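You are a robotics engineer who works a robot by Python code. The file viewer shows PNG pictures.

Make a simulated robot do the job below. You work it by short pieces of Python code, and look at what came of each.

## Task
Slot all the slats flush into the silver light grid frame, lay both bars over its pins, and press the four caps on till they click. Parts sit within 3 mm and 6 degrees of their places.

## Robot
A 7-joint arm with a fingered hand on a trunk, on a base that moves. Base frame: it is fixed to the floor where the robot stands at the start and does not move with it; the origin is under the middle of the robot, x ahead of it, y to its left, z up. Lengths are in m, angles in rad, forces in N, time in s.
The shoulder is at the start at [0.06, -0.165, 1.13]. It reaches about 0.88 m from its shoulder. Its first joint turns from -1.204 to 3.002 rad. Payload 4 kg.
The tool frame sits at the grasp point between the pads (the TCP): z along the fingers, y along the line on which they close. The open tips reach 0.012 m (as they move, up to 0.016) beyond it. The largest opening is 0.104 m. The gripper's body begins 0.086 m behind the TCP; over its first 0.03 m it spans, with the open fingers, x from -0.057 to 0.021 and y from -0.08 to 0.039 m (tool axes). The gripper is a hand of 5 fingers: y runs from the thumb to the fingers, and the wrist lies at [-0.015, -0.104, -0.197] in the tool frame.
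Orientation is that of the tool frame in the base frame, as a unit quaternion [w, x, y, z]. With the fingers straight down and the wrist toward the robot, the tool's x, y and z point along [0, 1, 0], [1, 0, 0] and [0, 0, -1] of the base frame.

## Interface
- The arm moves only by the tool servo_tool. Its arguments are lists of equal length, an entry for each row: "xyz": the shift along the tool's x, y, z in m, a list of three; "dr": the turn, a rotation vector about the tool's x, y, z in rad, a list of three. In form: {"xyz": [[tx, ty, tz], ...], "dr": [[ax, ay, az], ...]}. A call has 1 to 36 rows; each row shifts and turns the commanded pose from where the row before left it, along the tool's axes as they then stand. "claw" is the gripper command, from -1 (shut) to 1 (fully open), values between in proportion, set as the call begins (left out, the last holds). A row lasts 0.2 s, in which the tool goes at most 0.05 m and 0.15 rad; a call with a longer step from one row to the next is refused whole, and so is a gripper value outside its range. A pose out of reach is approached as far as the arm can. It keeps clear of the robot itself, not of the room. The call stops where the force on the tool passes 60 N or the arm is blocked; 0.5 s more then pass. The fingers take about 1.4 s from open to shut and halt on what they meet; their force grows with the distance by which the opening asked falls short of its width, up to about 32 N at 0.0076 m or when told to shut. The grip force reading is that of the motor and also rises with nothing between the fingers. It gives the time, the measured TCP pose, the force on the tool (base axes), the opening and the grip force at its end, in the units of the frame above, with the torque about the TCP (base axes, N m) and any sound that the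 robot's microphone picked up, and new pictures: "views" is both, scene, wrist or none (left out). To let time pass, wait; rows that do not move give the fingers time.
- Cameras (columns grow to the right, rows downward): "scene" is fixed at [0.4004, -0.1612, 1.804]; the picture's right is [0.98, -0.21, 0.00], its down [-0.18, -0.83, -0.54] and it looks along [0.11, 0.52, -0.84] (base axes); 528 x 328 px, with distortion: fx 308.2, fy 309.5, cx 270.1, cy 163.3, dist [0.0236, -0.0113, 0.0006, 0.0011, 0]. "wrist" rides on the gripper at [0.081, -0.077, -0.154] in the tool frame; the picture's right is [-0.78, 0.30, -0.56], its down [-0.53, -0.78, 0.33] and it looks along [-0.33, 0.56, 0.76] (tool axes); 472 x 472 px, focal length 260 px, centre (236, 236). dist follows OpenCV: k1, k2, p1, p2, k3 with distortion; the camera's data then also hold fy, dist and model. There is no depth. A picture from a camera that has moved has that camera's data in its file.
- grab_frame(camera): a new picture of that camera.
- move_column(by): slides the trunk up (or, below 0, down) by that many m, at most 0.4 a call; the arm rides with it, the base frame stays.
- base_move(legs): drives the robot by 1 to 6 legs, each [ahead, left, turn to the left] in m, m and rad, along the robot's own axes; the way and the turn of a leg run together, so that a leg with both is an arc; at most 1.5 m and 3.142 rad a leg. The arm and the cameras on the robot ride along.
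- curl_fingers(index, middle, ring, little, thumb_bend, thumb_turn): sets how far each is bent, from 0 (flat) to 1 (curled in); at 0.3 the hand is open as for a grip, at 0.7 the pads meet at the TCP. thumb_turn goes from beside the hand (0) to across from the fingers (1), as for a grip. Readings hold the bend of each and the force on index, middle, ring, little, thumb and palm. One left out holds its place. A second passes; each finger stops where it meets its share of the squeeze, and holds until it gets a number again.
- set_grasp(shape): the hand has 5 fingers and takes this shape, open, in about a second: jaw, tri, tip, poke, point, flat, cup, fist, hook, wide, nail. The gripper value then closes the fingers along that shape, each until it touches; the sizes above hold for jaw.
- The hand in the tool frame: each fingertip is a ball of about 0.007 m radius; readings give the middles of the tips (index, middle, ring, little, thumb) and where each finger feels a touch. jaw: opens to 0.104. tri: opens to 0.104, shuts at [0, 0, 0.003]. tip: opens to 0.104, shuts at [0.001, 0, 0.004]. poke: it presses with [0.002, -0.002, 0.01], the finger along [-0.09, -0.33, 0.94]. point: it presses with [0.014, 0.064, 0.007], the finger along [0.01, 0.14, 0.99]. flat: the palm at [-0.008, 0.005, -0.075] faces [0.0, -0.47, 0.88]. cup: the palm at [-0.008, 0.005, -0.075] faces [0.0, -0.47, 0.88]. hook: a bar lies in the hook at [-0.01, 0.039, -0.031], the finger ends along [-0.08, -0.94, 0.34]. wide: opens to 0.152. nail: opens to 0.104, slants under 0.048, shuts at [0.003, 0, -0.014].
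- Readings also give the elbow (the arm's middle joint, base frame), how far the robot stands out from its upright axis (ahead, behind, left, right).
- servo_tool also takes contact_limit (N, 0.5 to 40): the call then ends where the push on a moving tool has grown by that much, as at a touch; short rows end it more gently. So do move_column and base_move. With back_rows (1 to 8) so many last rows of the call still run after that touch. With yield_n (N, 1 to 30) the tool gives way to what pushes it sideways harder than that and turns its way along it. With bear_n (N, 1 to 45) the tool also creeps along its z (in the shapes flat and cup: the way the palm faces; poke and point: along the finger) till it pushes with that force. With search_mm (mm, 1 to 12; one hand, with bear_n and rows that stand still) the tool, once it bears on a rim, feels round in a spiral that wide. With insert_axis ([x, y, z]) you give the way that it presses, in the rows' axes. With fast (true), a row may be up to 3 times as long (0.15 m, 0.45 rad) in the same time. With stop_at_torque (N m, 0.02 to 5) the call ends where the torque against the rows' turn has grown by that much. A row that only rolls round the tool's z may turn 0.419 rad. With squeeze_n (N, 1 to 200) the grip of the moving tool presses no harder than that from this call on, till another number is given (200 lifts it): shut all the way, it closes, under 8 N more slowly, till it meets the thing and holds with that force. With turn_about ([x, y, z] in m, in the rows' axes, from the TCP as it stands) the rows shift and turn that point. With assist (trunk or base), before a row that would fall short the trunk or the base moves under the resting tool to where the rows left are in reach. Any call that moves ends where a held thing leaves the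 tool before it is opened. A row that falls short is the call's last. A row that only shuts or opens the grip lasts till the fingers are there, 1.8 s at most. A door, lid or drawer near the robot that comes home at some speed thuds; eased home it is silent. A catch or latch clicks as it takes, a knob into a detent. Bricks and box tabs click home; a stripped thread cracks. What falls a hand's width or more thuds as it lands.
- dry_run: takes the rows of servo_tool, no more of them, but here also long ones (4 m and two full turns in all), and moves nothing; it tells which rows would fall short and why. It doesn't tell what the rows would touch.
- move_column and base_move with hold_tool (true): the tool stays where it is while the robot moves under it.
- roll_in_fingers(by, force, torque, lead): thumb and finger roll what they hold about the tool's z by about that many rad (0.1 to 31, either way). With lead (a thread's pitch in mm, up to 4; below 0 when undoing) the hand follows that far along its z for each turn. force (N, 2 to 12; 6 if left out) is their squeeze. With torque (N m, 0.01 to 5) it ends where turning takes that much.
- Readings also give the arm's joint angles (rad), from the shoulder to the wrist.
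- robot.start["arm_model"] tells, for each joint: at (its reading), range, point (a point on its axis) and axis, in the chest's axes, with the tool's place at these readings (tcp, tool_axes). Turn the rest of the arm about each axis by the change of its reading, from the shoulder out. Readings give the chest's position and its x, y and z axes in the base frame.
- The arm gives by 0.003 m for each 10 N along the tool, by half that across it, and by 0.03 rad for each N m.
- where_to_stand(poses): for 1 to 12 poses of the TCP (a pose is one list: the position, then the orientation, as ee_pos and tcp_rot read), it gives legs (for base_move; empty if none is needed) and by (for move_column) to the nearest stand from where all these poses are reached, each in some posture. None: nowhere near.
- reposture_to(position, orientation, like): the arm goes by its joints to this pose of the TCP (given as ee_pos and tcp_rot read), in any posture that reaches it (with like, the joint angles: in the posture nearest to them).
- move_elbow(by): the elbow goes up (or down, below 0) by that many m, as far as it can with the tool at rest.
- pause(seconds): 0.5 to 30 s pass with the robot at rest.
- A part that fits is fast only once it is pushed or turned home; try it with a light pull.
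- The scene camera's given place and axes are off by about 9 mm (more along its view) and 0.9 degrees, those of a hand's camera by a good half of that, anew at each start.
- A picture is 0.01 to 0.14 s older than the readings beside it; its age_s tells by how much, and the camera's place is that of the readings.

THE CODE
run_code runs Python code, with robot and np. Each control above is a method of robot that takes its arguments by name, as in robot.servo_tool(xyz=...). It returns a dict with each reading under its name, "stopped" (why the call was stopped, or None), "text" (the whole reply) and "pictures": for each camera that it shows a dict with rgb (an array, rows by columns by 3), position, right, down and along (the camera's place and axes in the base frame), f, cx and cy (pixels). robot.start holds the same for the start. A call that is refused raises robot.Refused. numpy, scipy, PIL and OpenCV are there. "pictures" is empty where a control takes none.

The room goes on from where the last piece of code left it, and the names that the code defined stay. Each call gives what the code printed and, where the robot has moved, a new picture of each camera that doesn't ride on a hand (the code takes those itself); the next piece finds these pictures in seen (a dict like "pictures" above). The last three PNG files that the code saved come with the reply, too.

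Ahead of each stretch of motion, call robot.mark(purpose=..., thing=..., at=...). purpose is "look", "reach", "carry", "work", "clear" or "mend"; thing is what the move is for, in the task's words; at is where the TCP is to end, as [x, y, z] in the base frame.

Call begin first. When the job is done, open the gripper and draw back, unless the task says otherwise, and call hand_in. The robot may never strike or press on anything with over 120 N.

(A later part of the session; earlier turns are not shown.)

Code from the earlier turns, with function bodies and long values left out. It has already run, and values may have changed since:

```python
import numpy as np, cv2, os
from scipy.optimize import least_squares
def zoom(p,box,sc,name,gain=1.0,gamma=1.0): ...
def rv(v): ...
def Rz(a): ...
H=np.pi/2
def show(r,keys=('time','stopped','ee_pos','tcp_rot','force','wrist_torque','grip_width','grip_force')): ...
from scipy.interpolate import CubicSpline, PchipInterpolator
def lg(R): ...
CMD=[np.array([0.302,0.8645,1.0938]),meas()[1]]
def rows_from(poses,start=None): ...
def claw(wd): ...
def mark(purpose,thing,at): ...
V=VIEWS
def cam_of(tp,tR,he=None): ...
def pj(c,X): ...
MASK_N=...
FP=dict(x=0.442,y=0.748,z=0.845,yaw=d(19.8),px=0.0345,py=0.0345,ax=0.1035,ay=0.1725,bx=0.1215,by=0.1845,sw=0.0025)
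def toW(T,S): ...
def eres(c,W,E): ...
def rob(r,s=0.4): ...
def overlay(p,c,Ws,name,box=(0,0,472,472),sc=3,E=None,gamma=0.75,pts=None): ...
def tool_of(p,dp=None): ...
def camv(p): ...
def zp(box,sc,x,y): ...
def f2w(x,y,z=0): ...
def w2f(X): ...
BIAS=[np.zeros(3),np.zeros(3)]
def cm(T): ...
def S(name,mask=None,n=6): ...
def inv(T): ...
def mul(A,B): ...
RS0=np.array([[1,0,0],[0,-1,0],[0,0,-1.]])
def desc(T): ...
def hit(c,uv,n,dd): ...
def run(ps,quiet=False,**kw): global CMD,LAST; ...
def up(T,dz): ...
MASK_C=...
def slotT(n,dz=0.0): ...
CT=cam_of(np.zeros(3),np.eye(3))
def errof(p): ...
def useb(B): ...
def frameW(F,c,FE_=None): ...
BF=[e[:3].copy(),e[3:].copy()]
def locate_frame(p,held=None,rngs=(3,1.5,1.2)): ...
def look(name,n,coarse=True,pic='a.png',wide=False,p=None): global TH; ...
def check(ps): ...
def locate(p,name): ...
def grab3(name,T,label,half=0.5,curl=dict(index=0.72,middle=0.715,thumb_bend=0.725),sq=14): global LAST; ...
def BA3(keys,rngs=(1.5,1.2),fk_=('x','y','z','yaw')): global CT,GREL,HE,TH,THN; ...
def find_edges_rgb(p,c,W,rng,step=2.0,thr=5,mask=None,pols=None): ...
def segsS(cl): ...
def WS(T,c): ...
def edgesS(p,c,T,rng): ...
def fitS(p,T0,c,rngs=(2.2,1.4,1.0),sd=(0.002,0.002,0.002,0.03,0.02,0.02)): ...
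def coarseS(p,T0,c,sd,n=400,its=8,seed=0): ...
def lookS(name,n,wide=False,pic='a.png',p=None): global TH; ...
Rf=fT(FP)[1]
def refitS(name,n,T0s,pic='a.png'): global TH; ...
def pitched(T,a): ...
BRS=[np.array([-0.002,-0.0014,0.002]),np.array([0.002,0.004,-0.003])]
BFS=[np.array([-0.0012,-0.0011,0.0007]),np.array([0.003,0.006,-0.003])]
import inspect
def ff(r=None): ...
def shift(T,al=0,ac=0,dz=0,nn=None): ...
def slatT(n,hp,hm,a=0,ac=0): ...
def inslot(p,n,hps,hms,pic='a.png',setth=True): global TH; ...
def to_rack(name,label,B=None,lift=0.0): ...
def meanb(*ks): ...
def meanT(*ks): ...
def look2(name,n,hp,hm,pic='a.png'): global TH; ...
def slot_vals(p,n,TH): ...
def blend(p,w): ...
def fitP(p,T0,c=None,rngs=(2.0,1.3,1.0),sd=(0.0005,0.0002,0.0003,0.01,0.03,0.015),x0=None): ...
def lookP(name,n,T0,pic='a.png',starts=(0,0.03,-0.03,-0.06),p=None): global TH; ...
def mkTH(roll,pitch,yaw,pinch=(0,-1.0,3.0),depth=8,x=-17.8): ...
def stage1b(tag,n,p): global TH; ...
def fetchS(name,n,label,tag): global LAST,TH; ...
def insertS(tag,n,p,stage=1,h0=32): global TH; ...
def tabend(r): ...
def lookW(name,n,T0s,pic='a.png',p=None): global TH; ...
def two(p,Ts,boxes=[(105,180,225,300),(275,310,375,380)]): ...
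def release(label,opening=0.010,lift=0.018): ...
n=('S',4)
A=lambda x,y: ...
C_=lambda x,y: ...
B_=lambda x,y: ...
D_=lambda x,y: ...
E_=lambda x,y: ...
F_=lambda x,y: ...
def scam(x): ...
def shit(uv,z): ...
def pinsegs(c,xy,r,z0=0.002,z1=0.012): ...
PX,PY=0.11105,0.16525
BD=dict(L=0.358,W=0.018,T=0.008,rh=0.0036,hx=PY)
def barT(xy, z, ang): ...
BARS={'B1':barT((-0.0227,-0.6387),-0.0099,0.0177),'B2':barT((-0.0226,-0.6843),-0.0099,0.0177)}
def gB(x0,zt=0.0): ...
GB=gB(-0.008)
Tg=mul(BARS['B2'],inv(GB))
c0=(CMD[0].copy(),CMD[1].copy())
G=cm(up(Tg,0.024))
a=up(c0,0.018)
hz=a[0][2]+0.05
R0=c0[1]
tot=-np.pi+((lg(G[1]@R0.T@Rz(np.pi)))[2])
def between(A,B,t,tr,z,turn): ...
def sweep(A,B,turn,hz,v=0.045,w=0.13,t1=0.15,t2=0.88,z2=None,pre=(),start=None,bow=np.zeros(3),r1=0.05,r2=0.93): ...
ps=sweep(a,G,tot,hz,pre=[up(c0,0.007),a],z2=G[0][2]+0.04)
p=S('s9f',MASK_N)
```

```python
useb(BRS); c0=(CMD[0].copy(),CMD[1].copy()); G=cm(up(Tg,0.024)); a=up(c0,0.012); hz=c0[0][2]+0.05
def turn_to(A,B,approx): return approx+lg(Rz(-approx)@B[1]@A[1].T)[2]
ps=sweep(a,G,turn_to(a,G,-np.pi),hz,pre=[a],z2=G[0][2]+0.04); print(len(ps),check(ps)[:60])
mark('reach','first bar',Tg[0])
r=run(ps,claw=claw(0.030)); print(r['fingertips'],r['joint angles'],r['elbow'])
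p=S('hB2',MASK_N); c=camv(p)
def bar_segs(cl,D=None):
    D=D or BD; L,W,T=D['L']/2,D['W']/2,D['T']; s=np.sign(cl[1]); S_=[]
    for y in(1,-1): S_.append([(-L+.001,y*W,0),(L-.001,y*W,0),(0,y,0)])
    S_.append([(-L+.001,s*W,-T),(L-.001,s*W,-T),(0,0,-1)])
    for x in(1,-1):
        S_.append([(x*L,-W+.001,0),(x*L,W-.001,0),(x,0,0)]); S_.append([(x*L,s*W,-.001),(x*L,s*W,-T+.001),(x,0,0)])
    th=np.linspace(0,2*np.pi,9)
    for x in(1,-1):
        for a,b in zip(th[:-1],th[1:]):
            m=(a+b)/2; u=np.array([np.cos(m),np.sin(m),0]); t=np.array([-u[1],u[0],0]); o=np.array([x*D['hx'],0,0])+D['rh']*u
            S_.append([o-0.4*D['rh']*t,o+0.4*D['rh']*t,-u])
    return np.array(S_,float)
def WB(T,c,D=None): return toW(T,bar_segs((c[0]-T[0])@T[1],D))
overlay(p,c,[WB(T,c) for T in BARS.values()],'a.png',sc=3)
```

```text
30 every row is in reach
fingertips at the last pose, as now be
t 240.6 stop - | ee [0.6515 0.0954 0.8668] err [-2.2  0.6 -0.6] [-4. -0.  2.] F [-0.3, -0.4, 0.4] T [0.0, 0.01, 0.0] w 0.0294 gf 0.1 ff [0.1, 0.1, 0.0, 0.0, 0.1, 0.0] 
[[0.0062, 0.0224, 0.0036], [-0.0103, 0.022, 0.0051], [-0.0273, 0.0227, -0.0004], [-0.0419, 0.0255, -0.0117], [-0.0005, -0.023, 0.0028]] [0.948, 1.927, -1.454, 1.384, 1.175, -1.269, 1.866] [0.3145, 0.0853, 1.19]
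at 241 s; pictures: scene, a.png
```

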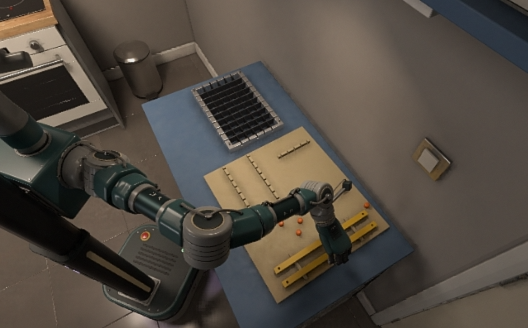

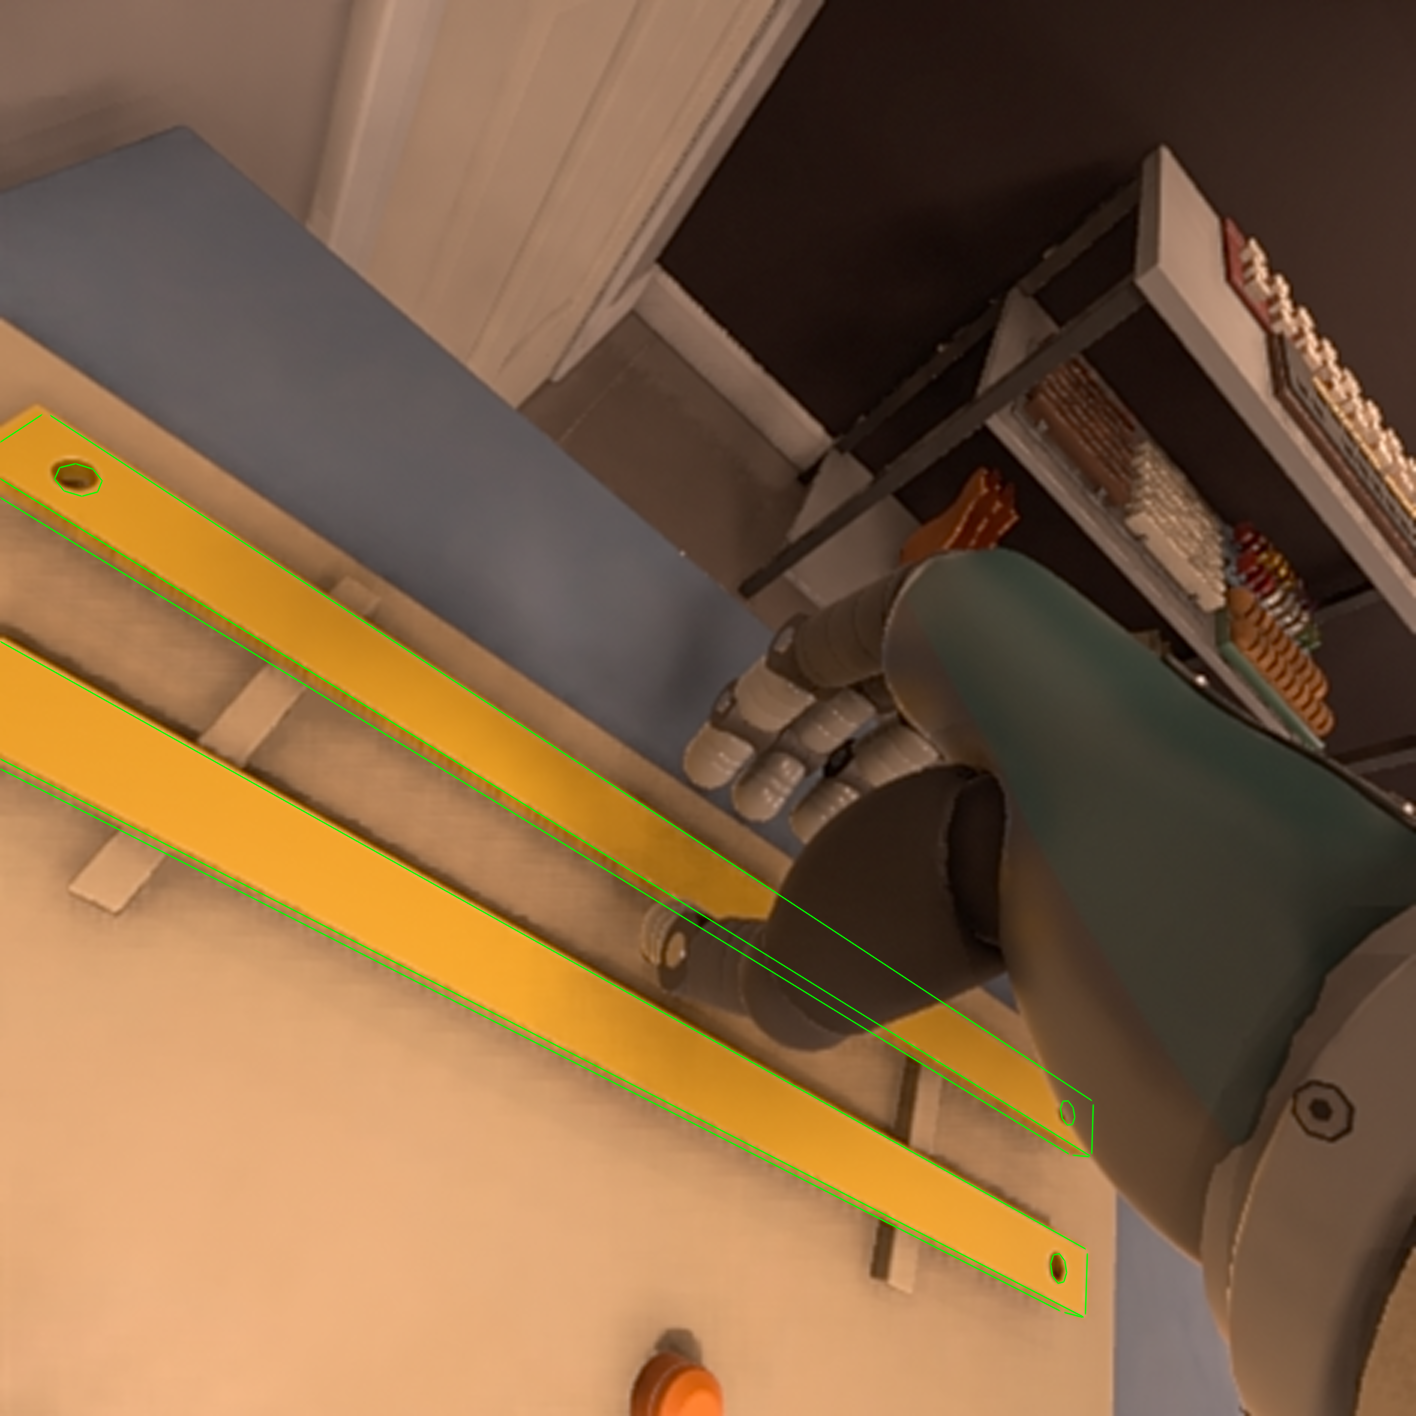

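```python
def yellow(p):
    r=p['rgb']; return (r[...,0]-r[...,2])/(r[...,0]+r[...,2]+10)
def handmask(p,extra=None):
    return p['mask']
from scipy.ndimage import binary_dilation
m=np.zeros((472,472),np.uint8)
poly=np.array([(225,243),(258,205),(295,195),(310,183),(335,182),(472,270),(472,472),(415,472),(398,420),(365,388),(347,360),(333,327),(300,338),(270,352),(250,343),(240,337),(218,328),(212,312),(217,299),(240,301),(256,303),(263,283),(247,275),(228,262)])
cv2.fillPoly(m,[poly.astype(np.int32)],1); MASK_B30=binary_dilation(m>0,iterations=3); p['mask']=MASK_B30
def bar_edges(p,c,T,rng,D=None):
    W=WB(T,c,D); return find_edges_rgb(p,c,W,rng,thr=5)
# joint fit: camera correction, two bars lying level, sizes
def unpack(x):
    D=dict(BD,L=x[6],W=x[7],T=x[8],rh=x[9]); Ts=[barT(x[10:12],x[16],x[12]),barT(x[13:15],x[16],x[15])]
    return cam_of(*tool_of(p,x[:6])),Ts,D
x0=np.r_[np.zeros(6),0.358,0.018,0.008,0.0036,-0.0227,-0.6387,0.0177,-0.0226,-0.6843,0.0177,-0.0099]; x=x0.copy()
sd=np.r_[[0.0008]*3,[0.002]*3,0.005,0.002,0.002,0.001,0.003,0.003,0.005,0.003,0.003,0.005,0.001]
for rng in(3,2,1.3,1.0):
    c,Ts,D=unpack(x); Es=[bar_edges(p,c,T,rng,D) for T in Ts]
    Es[0]=Es[0][Es[0][:,0]!=2]
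    def f(y):
        c,Ts,D=unpack(y); return np.concatenate([rob(eres(c,WB(T,c,D),E),rng/4)/0.4 for T,E in zip(Ts,Es)]+[(y-x0)/sd,[(y[10]-y[13])/0.0007]])
    s=least_squares(f,x,x_scale=1e-3); x=s.x
print(np.round(x*1e3,2)); print(np.round(np.sqrt(np.diag(np.linalg.inv(s.jac.T@s.jac)))*1e3,2))
c,Ts,D=unpack(x)
for T,E in zip(Ts,Es):
    e=eres(c,WB(T,c,D),E); print([(int(i),int((E[:,0]==i).sum()),round(float(np.median(e[E[:,0]==i])),2)) for i in np.unique(E[:,0])])
overlay(p,c,[WB(T,c,D) for T in Ts],'a.png',E=np.concatenate(Es),box=(0,125,130,255),sc=8)
overlay(p,c,[WB(T,c,D) for T in Ts],'b.png',E=np.concatenate(Es),box=(270,325,390,445),sc=8)
for x0_ in(-8,0,8):
    for yw in(0,-0.05,-0.1):
        T=(np.array([x0_*1e-3,0,0]),RS0@rv([0,0,yw])); q=pj(CT,[T[0]+T[1]@[s_*PY,0,0] for s_ in(1,-1)]); print(x0_,yw,q.round(0).tolist(),MASK_C[int(q[1,1]),int(q[1,0])])
```

```text
[  -0.16   -0.03    0.04   -0.8    -1.38    0.68  360.16   18.17    6.7     3.58  -21.62 -639.08   15.49  -21.49 -684.41   15.5    -9.96]
[0.75 0.75 0.64 1.87 1.53 1.74 0.32 0.05 0.1  0.07 0.9  0.75 1.76 0.79 0.77 1.84 0.67]
[(0, 207, -0.03), (1, 220, 0.03), (5, 10, -0.01), (6, 1, 0.55), (15, 1, -0.35), (16, 1, -0.28), (18, 1, -0.25), (19, 1, -0.24), (20, 1, -0.16), (22, 1, -0.2)]
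[(0, 155, 0.03), (1, 140, -0.03), (2, 149, 0.0), (3, 5, 0.01), (6, 1, 0.25), (7, 1, 0.31), (8, 2, 0.01), (9, 3, -0.11), (10, 2, 0.0), (11, 1, 0.31), (12, 2, 0.16), (13, 2, 0.09), (14, 2, -0.05)]
-8 0 [[10.0, 142.0], [377.0, 365.0]] True
-8 -0.05 [[22.0, 134.0], [377.0, 375.0]] True
-8 -0.1 [[34.0, 126.0], [376.0, 384.0]] True
0 0 [[-6.0, 132.0], [372.0, 362.0]] True
0 -0.05 [[6.0, 124.0], [371.0, 372.0]] True
0 -0.1 [[19.0, 117.0], [371.0, 381.0]] True
8 0 [[-23.0, 122.0], [367.0, 359.0]] True
8 -0.05 [[-10.0, 114.0], [366.0, 368.0]] True
8 -0.1 [[4.0, 107.0], [366.0, 378.0]] True
at 241 s; pictures: a.png, b.png
```

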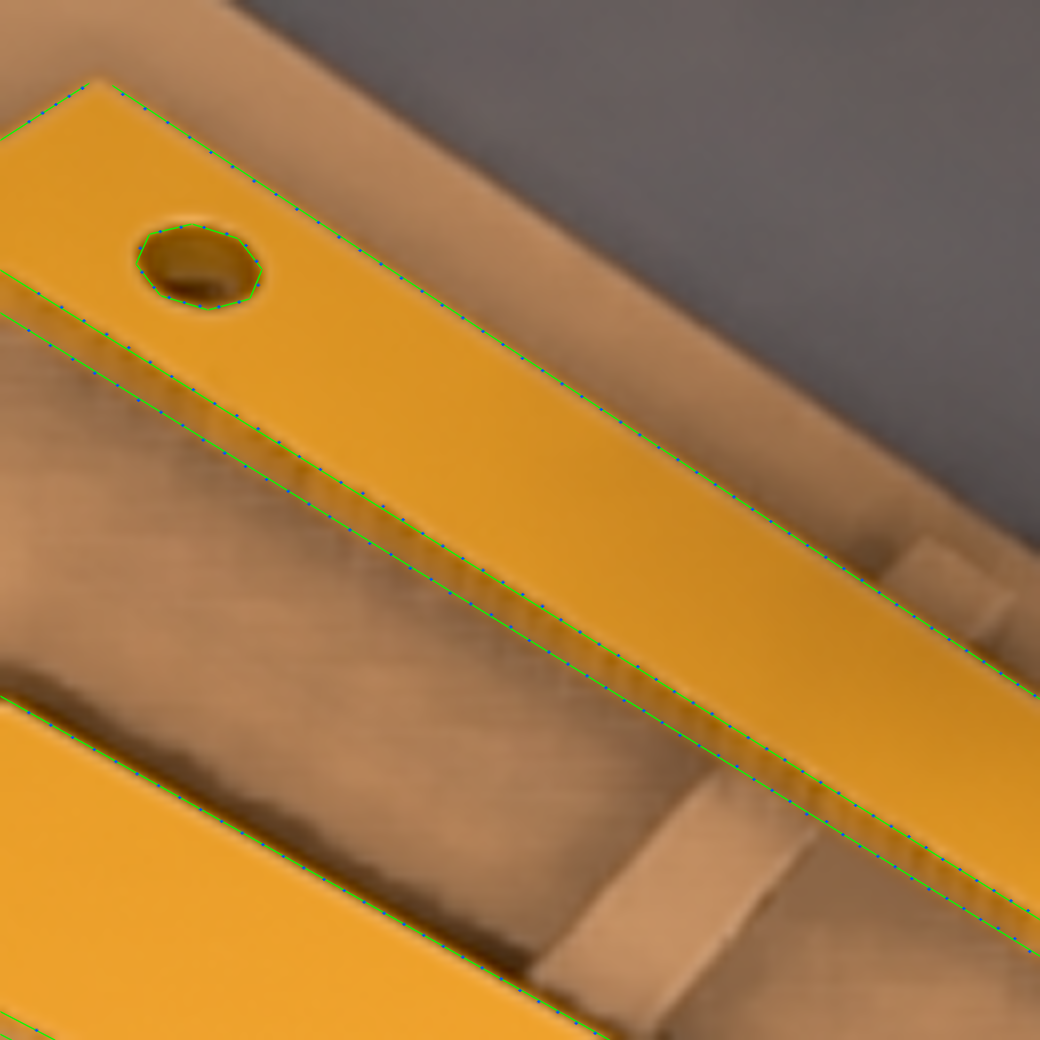

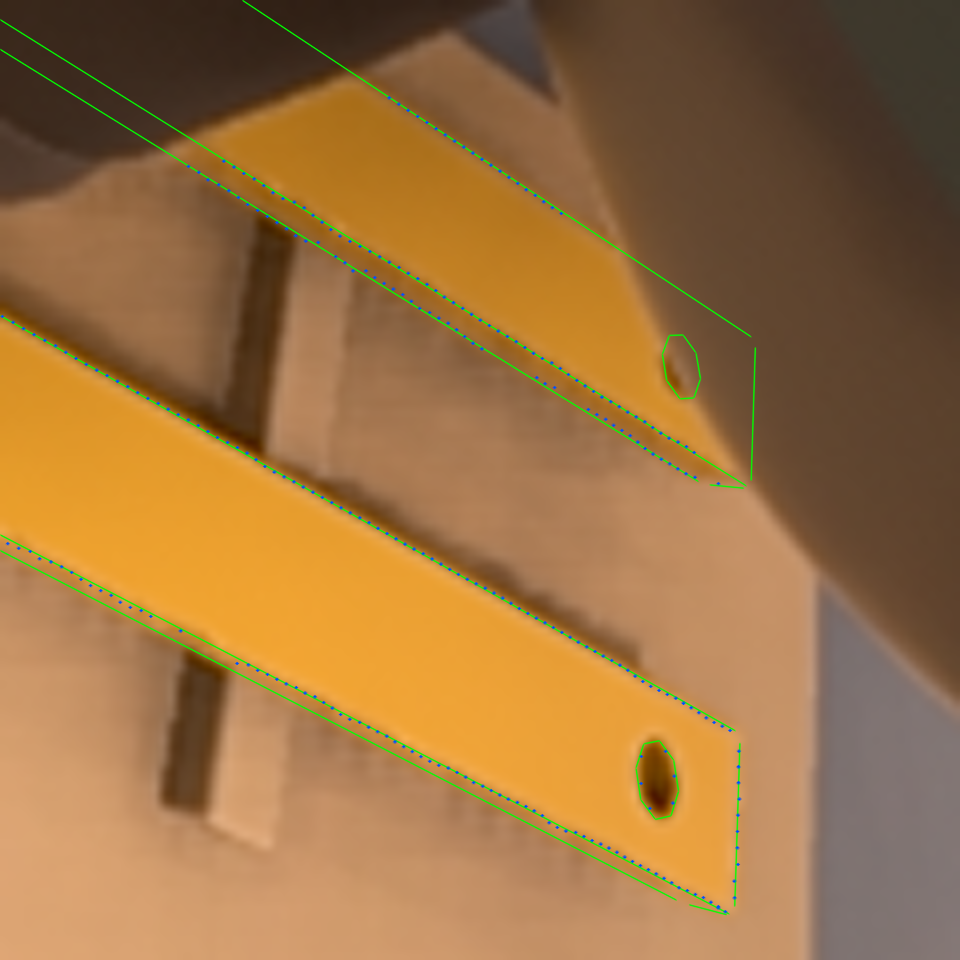

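```python
BD=dict(D); BARS={'B1':Ts[0],'B2':Ts[1]}; p['dp']=x[:6]
G2=lambda x_,y_:zp((270,325,390,445),8,x_,y_)
for Tb in(0.007,0.008):
    top=hit(c,G2(209,820),[0,0,1],Ts[0][0][2]-Tb)
    best=min(np.arange(0.002,0.012,0.0001),key=lambda h:np.linalg.norm(pj(c,top-[0,0,h])[0]-G2(162,803))); print(Tb,w2f(top)*1e3,best,pj(c,top-[0,0,best])[0]-G2(162,803))
for k in('g5l','w5'):
    q=V[k]; cq=camv(q); 
    xs=np.array([0,0,0.0075]); 
    for rng in(3,2,1.2):
        mk=lambda y:(dict(BD,T=y[2]),(BARS['B1'][0]+[0,0,y[0]]+BARS['B1'][1][:,1]*y[1],BARS['B1'][1]))
        Dq,Tq=mk(xs); E=find_edges_rgb(q,cq,WB(Tq,cq,Dq)[:3],rng,thr=5,mask=np.zeros((472,472),bool)); E=E[E[:,3]>410]
        s=least_squares(lambda y:np.r_[rob(eres(cq,WB(mk(y)[1],cq,mk(y)[0]),E),0.4),y[0]/0.002,y[1]/0.003],xs,x_scale=1e-3); xs=s.x
    print(k,xs*1e3,len(E))
```

```text
0.007 [-126.7826 -618.2372  -16.9552] 0.006899999999999991 [-0.1541  0.4125]
0.008 [-127.7988 -618.3675  -17.9552] 0.006899999999999991 [-0.1228  0.4214]
g5l [0.  0.  7.5] 0
w5 [0.5722 0.7182 7.4946] 105
at 241 s; pictures: none, as the robot has not moved
```

```python
BD['T']=0.0075
BB=[errof(p)[:3],errof(p)[3:]]; print(BB); BB=[(BB[0]*2+BRS[0])/3,BB[1]*0.6]; useb(BB)
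GB=(np.array([-0.008,0.0,0.0]),RS0@rv([0.025,0,-0.05]))
Tg=mul(BARS['B2'],inv(GB)); G=cm(Tg); mark('reach','first bar',Tg[0])
r=run([up(G,0.017),up(G,0.008),G],contact_limit=6,squeeze_n=16)
if not r['stopped']:
    LAST=robot.curl_fingers(index=0.665,middle=0.66,thumb_bend=0.67); show(LAST,('time','force','finger forces','fingertips','touch','bend','grip_width'))
p=S('gB2',MASK_B30); c=camv(p); overlay(p,c,[WB(T,c) for T in BARS.values()],'a.png',sc=3)
```

```text
[array([-0.0025,  0.0004,  0.    ]), array([-0.0053, -0.0023,  0.0014])]
t 242.0 stop - | ee [0.6546 0.0941 0.8455] err [0.  0.1 1.9] [-2. -3.  2.] F [-0.2, 0.9, 1.1] T [-0.01, -0.03, 0.02] w 0.0294 gf 0.1 ff [0.0, 0.0, 0.0, 0.0, 0.1, 0.0] 
time 243.2 | force [-0.9, -0.7, 0.8] | finger forces [4.8, 5.1, 0.1, 0.0, 9.8, 0.0] | fingertips [[0.0063, 0.0143, 0.0051], [-0.0111, 0.0131, 0.0041], [-0.0273, 0.0227, -0.0004], [-0.0419, 0.0255, -0.0117], [0.0008, -0.0143, 0.0041]] | touch [[0.0073, 0.01, 0.0047], [-0.0112, 0.0082, 0.0039], None, None, [-0.0003, -0.0091, 0.0035]] | bend [0.63, 0.65, 0.59, 0.58, 0.66, 1.0] | grip_width 0.0141
at 243 s; pictures: scene, a.png
```

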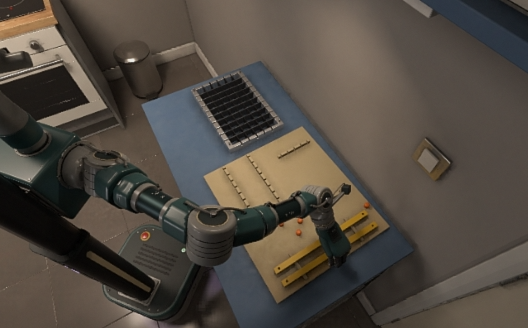

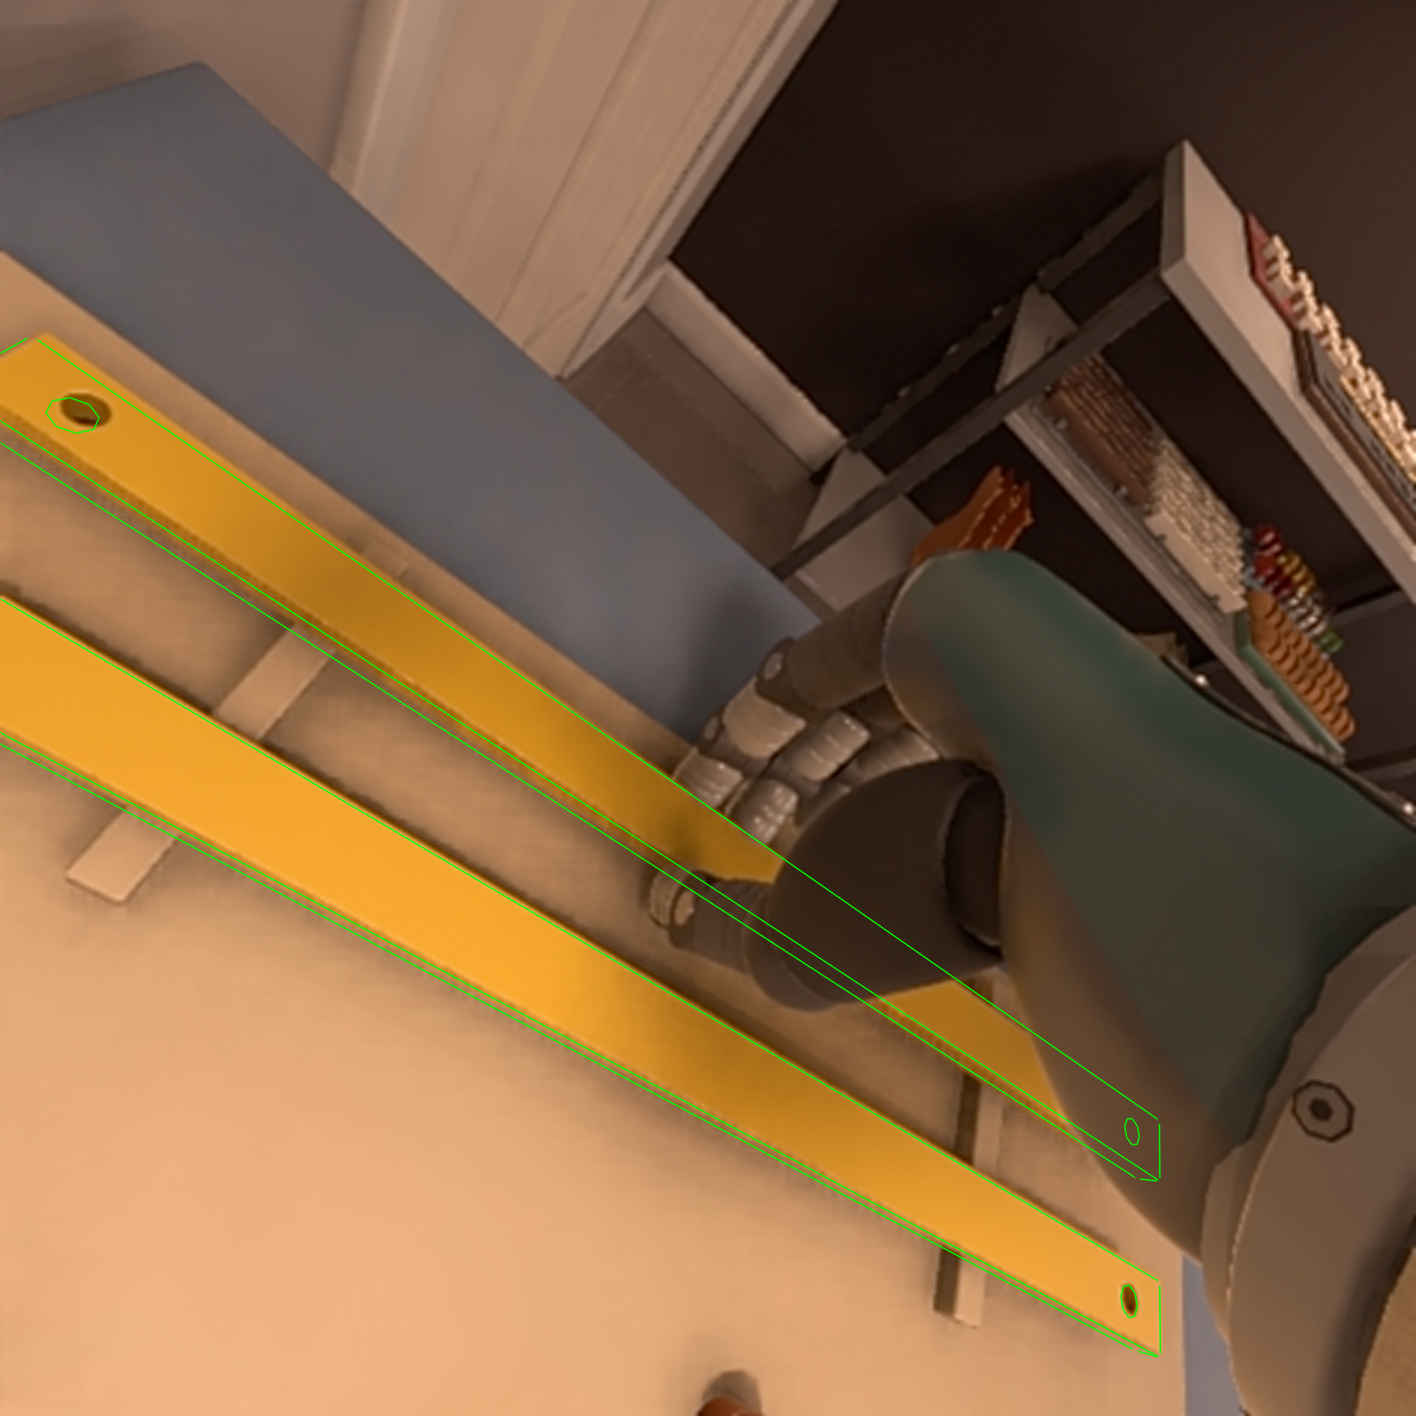

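```python
m=np.zeros((472,472),np.uint8)
poly=np.array([(224,257),(232,240),(255,214),(295,199),(310,183),(335,182),(472,270),(472,472),(415,472),(398,420),(365,388),(347,360),(333,321),(300,329),(270,337),(250,327),(225,316),(215,305),(217,291),(232,288),(240,293),(257,293),(260,283),(243,274)])
cv2.fillPoly(m,[poly.astype(np.int32)],1); MASK_BC=binary_dilation(m>0,iterations=3); p['mask']=MASK_BC
def fitB(p,T0,rngs=(3,1.8,1.2,1.0),sd=(0.001,0.0005,0.0005,0.02,0.02,0.02),x0=None,c=None):
    c=c or CT; pv=(np.array([0,0,0.004])-T0[0])@T0[1]; pv[1]=0
    mkT=lambda x:(T0[0]+T0[1]@(x[:3]+pv-rv(x[3:])@pv),T0[1]@rv(x[3:])); x=np.zeros(6) if x0 is None else np.array(x0,float)
    for rng in rngs:
        E=bar_edges(p,c,mkT(x),rng); w=np.where(E[:,0]>2,1.0,0.5)
        s=least_squares(lambda x:np.r_[rob(eres(c,WB(mkT(x),c),E),rng/4)/0.25*w,x/np.array(sd)],x,x_scale=1e-3,max_nfev=30); x=s.x
    e=eres(c,WB(mkT(x),c),E)
    return mkT(x),E,dict(x=np.round(x*1e3,1),sd=np.round(np.sqrt(np.diag(np.linalg.inv(s.jac.T@s.jac)))*1e3,2),mad=round(float(np.median(abs(e))),3),score=float((np.where(E[:,0]>2,3,1)*(abs(e)<0.3)).sum()))
# refine the hand's pose on the other bar, which has not moved
for rng in(2,1.2):
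    c=camv(p); E=bar_edges(p,c,BARS['B1'],rng); E=E[E[:,0]!=2]
    s=least_squares(lambda dp:np.r_[rob(eres(cam_of(*tool_of(p,dp)),WB(BARS['B1'],c),E),0.3)/0.5,dp[:3]/0.0008,dp[3:]/0.002],p['dp'],x_scale=1e-3); p['dp']=s.x
T0=mul(inv(tool_of(p)),BARS['B2']); print(p['dp']*1e3,desc(T0))
TB,E,i=fitB(p,T0,sd=(0.001,0.001,0.0005,0.01,0.003,0.02),x0=[0,0,0,0,0,-0.012]); print(desc(TB),i)
overlay(p,CT,[WB(TB,CT)],'a.png',E=E,box=(0,100,400,410),sc=3)
def barP(side,hp=0,hm=None,al=0,acp=0,acm=None):
    """bar on the frame; +x of the bar along the frame's +y; heights of its underside at the two holes (mm)"""
    hm=hp if hm is None else hm; acm=acp if acm is None else acm
    R=rv([0,0,(acp-acm)*1e-3/(2*PY)])@rv([0,np.arcsin((hm-hp)*1e-3/(2*PY)),0]); R0=Rz(FP['yaw']+H)
    return mul((f2w(side*PX,0,0),R0),(np.array([al,(acp+acm)/2,(hp+hm)/2])*1e-3+R@[0,0,BD['T']],R))
def aimB(side,*a,**k): return mul(barP(side,*a,**k),inv(TB))
print(BF,BFS); 
c0=(CMD[0].copy(),CMD[1].copy()); useb([(BF[0]+BFS[0])/2,BF[1]]); G=cm(aimB(1,27,27)); a=up(c0,0.016); print(G[0],turn_to(a,G,H))
ps=sweep(a,G,turn_to(a,G,H),0.905,pre=[up(c0,0.005),a],z2=0.905,r1=0.10,r2=0.75,bow=Rf@[-0.02,0,0],v=0.04); print(len(ps),check(ps)[:300])
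for P in ps: 
    T=mul((P[0]+BIAS[0],P[1]),TB); print(np.round(w2f(T[0]+T[1]@[0.18,0,-0.0075])*1e3),np.round(w2f(T[0]+T[1]@[-0.18,0,-0.0075])*1e3))
```

```text
[ 0.3742  1.0098  0.4749  0.1519 -1.7492  0.7566] pos [-10.33  -0.42   1.49] rot(roll,pitch,yaw) [ 24.8   2.9 -52.3]
pos [-9.14 -0.1   2.46] rot(roll,pitch,yaw) [ 16.6   4.5 -66.7] {'x': array([  1.2,  -0.4,  -1. ,  -8.3,   1.2, -14.4]), 'sd': array([0.21, 0.19, 0.35, 4.92, 2.14, 1.13]), 'mad': 0.108, 'score': 443.0}
[array([-0.0018,  0.0002,  0.0003]), array([-0.001 ,  0.0022, -0.0017])] [array([-0.0013, -0.0004, -0.0003]), array([ 0.0013,  0.005 , -0.0039])]
[0.5367 0.7881 0.8908] 1.5745596771104406
22 every row is in reach
fingertips at the last pose, as now bent (base frame): [[0.546, 0.8, 0.886], [0.552, 0.783, 0.887], [0.568, 0.771, 0.891], [0.575, 0.759, 0.903], [0.522, 0.783, 0.886]]
[ 158. -685.  -16.] [-202. -684.  -14.]
[ 158. -685.   -5.] [-202. -684.   -3.]
[ 160. -665.    8.] [-200. -664.    9.]
[ 162. -630.   27.] [-198. -629.   29.]
[ 165. -579.   39.] [-194. -612.   41.]
[ 165. -521.   41.] [-186. -600.   42.]
[ 163. -463.   41.] [-175. -586.   42.]
[ 159. -405.   41.] [-161. -570.   42.]
[ 153. -348.   41.] [-143. -553.   42.]
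[ 145. -292.   41.] [-122. -534.   42.]
[ 135. -239.   41.] [ -99. -513.   42.]
[ 124. -188.   41.] [ -73. -489.   42.]
[ 112. -139.   41.] [ -44. -464.   41.]
[ 99. -94.  41.] [ -15. -435.   41.]
[ 85. -50.  41.] [  16. -404.   41.]
[ 71. -10.  41.] [  48. -370.   41.]
[68. 27. 41.] [  69. -333.   41.]
[77. 64. 41.] [  78. -296.   41.]
[ 87. 101.  41.] [  88. -259.   41.]
[ 98. 137.  37.] [  98. -223.   37.]
[106. 166.  30.] [ 107. -194.   30.]
[111. 180.  27.] [ 111. -180.   27.]
at 243 s; pictures: scene, a.png
```

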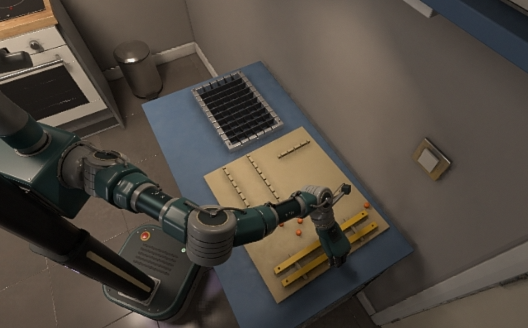

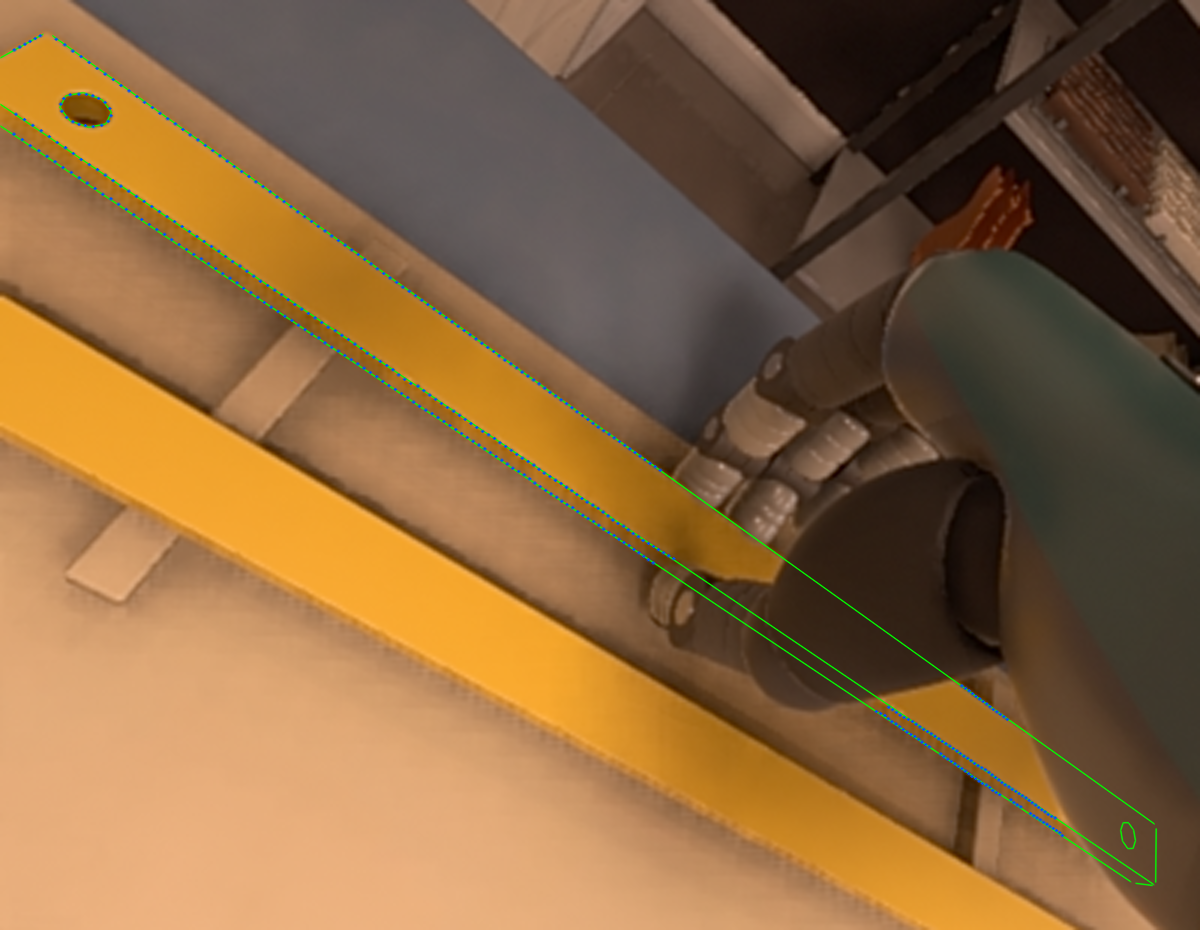

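```python
BD['T']=0.0067; BT=0.0075
def barP(side,hp=0,hm=None,al=0,acp=0,acm=None):
    """bar on the frame; +x of the bar along the frame's +y; heights of its underside at the two holes (mm)"""
    hm=hp if hm is None else hm; acm=acp if acm is None else acm
    R=rv([0,0,(acp-acm)*1e-3/(2*PY)])@rv([0,np.arcsin((hm-hp)*1e-3/(2*PY)),0]); R0=Rz(FP['yaw']+H)
    return mul((f2w(side*PX,0,0),R0),(np.array([al,(acp+acm)/2,(hp+hm)/2])*1e-3+R@[0,0,BT],R))
TB,E,i=fitB(p,T0,sd=(0.001,0.001,0.0005,0.01,0.003,0.02),x0=[0,0,0,0,0,-0.012]); print(desc(TB),i); p['TB']=TB
mark('carry','first bar',aimB(1,0)[0])
c0=(CMD[0].copy(),CMD[1].copy()); r=run([up(c0,0.004),up(c0,0.010),up(c0,0.016)]); print(r['fingertips'],r['touch'])
p=S('lB2',MASK_BC); res=[fitB(p,TB,x0=[0,0,0,0,a_,b_]) for a_ in(0,-0.02,0.02) for b_ in(0,-0.02,0.02)]; T,E,i=max(res,key=lambda r:r[2]['score']); print(desc(T),i); p['TB']=T
overlay(p,CT,[WB(T,CT)],'a.png',E=E,box=(0,100,400,410),sc=3)
```

```text
pos [-9.91 -0.92  1.16] rot(roll,pitch,yaw) [ 35.3   2.2 -66. ] {'x': array([  0.4,   0.4,   0.3,  10.5,  -0.6, -13.7]), 'sd': array([0.19, 0.18, 0.34, 4.87, 2.07, 1.11]), 'mad': 0.056, 'score': 465.0}
t 244.3 stop - | ee [0.6543 0.0937 0.86  ] err [-0.3 -0.3  0.4] [-2. -3.  2.] F [-0.2, -0.2, -1.9] T [-0.01, -0.02, -0.03] w 0.0138 gf 9.1 ff [4.7, 4.1, 0.1, 0.0, 8.7, 0.1] 
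[[0.0053, 0.0128, 0.0044], [-0.0104, 0.0133, 0.0046], [-0.0273, 0.0227, -0.0004], [-0.0419, 0.0255, -0.0117], [-0.0025, -0.0151, 0.0046]] [[0.0052, 0.0076, 0.0039], [-0.0106, 0.0086, 0.0046], None, None, [-0.0023, -0.0093, 0.0034]]
pos [-9.9   1.09 -0.13] rot(roll,pitch,yaw) [ 27.1  13.3 -57.9] {'x': array([ 0.1, -1.9,  1.3, -8.5, 10.9,  7.9]), 'sd': array([ 1.  ,  0.27,  0.42, 16.3 , 11.17,  6.82]), 'mad': 0.053, 'score': 95.0}
at 244 s; pictures: scene, a.png
```

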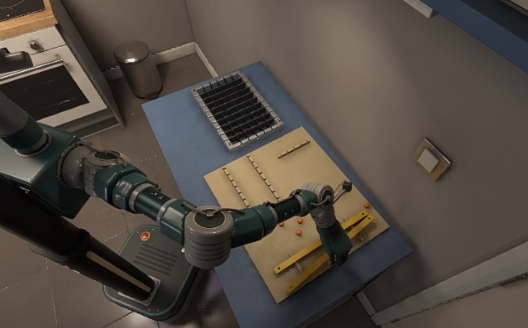

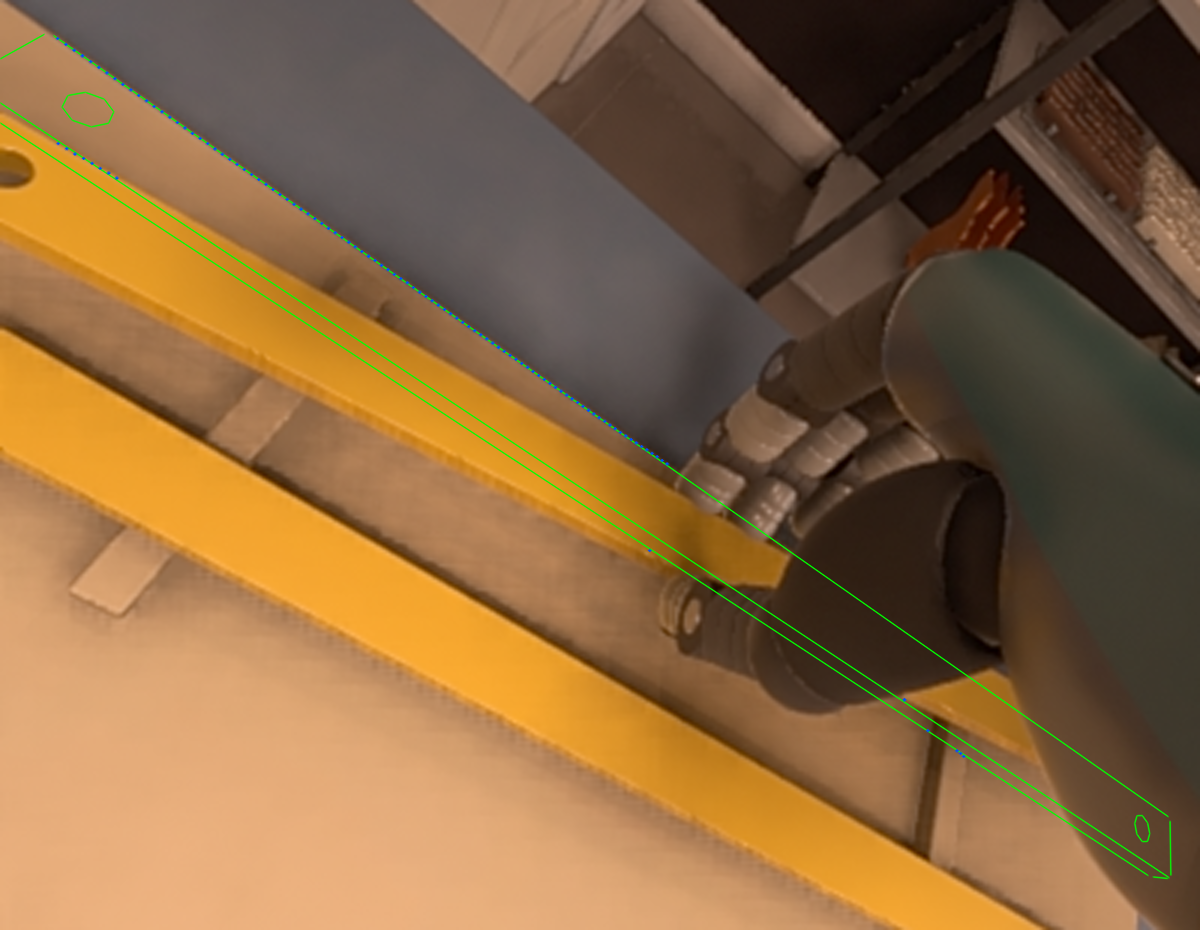

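```python
def searchB(p,T0,yaws=(0,-0.03,0.03),pitches=(0,-0.025,0.025),sd=(0.001,0.001,0.0006,0.03,0.04,0.05)):
    res=[fitB(p,T0,x0=[0,0,0,0,a_,b_],sd=sd) for a_ in pitches for b_ in yaws]; res.sort(key=lambda r:-r[2]['score'])
    T,E,i=res[0]; print(desc(T),i,[r[2]['score'] for r in res[:5]]); return T,E,i
T,E,i=searchB(p,V['gB2']['TB'],yaws=(0.07,0.09,0.11,0.13,0.15)); p['TB']=T
overlay(p,CT,[WB(T,CT)],'a.png',E=E,box=(0,100,400,410),sc=3)
for s_ in(1,-1): print(w2f(mul(tool_of(p),T)[0]+mul(tool_of(p),T)[1]@[s_*0.11,0,-BT])*1e3)
```

```text
pos [-11.64  -0.62   1.43] rot(roll,pitch,yaw) [  1.8 -27.5  61.4] {'x': array([ -1.7,   0.8,   0. , -32.7, -28.6, 127.9]), 'sd': array([0.22, 0.21, 0.46, 6.78, 5.1 , 2.4 ]), 'mad': 0.069, 'score': 330.0} [330.0, 330.0, 330.0, 330.0, 310.0]
[  85.9355 -670.7933    0.6545]
[-132.1693 -699.0448   -5.015 ]
at 244 s; pictures: a.png
```

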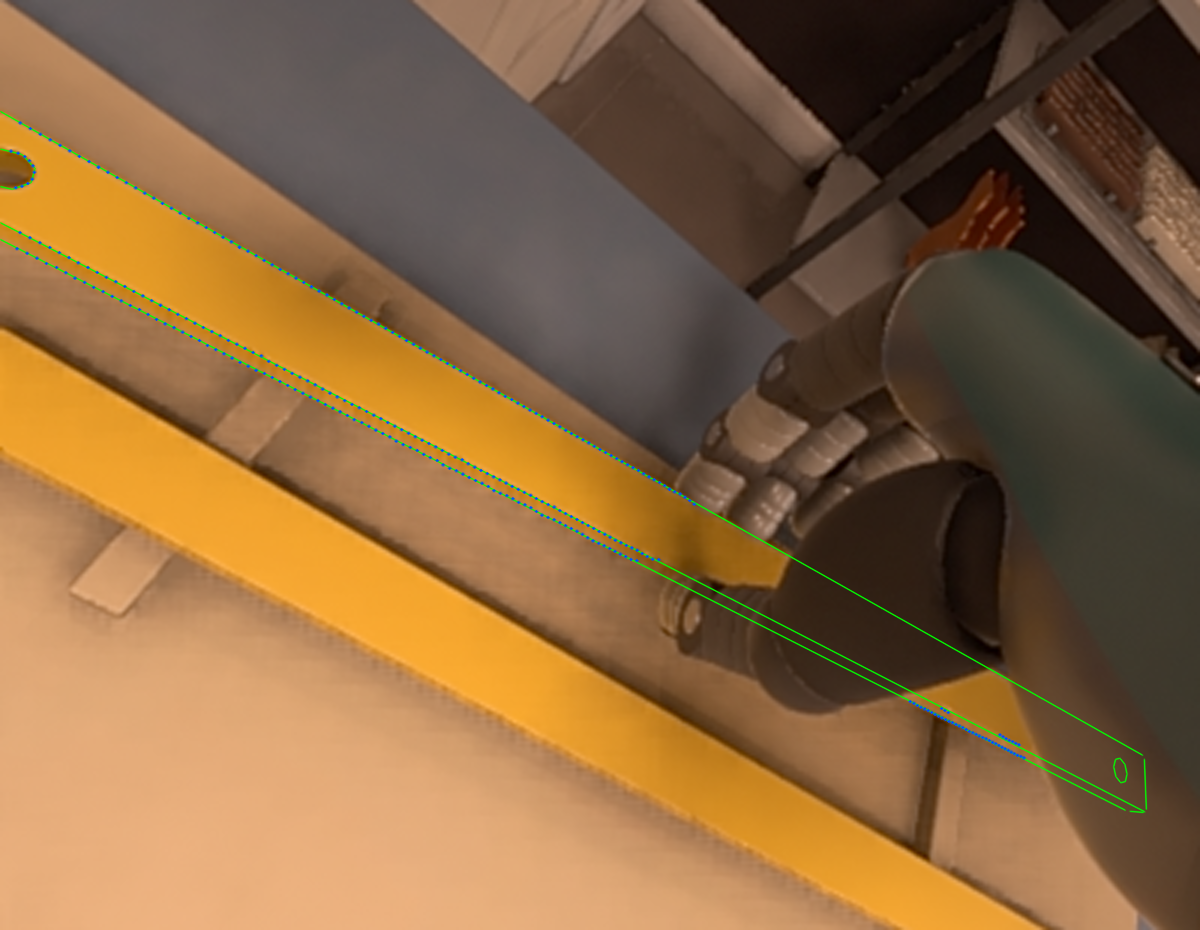

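```python
LAST=robot.pause(seconds=1.0); show(LAST,('time','force','finger forces','fingertips','touch','bend'))
p=S('lB2b',MASK_BC); T,E,i=searchB(p,V['lB2']['TB'],yaws=(0.03,0,-0.03,-0.06,-0.09,-0.12)); p['TB']=T
overlay(p,CT,[WB(T,CT)],'a.png',E=E,box=(0,100,400,410),sc=3)
```

```text
time 245.3 | force [0.3, 0.1, -0.5] | finger forces [4.8, 4.1, 0.0, 0.0, 8.9, 0.1] | fingertips [[0.0053, 0.0128, 0.0044], [-0.0104, 0.0133, 0.0046], [-0.0273, 0.0227, -0.0004], [-0.0419, 0.0255, -0.0117], [-0.0025, -0.0151, 0.0046]] | touch [[0.0052, 0.0084, 0.0042], [-0.0112, 0.0086, 0.0053], None, None, [-0.0013, -0.0109, 0.0038]] | bend [0.65, 0.64, 0.59, 0.58, 0.66, 1.0]
pos [-11.78  -0.6    1.47] rot(roll,pitch,yaw) [  2.6 -31.4  62.6] {'x': array([-0.1, -0. ,  0. ,  0.7, -3.9,  1.2]), 'sd': array([0.22, 0.2 , 0.46, 6.72, 5.42, 2.36]), 'mad': 0.076, 'score': 330.0} [330.0, 330.0, 330.0, 330.0, 114.0]
at 245 s; pictures: scene, a.png
```

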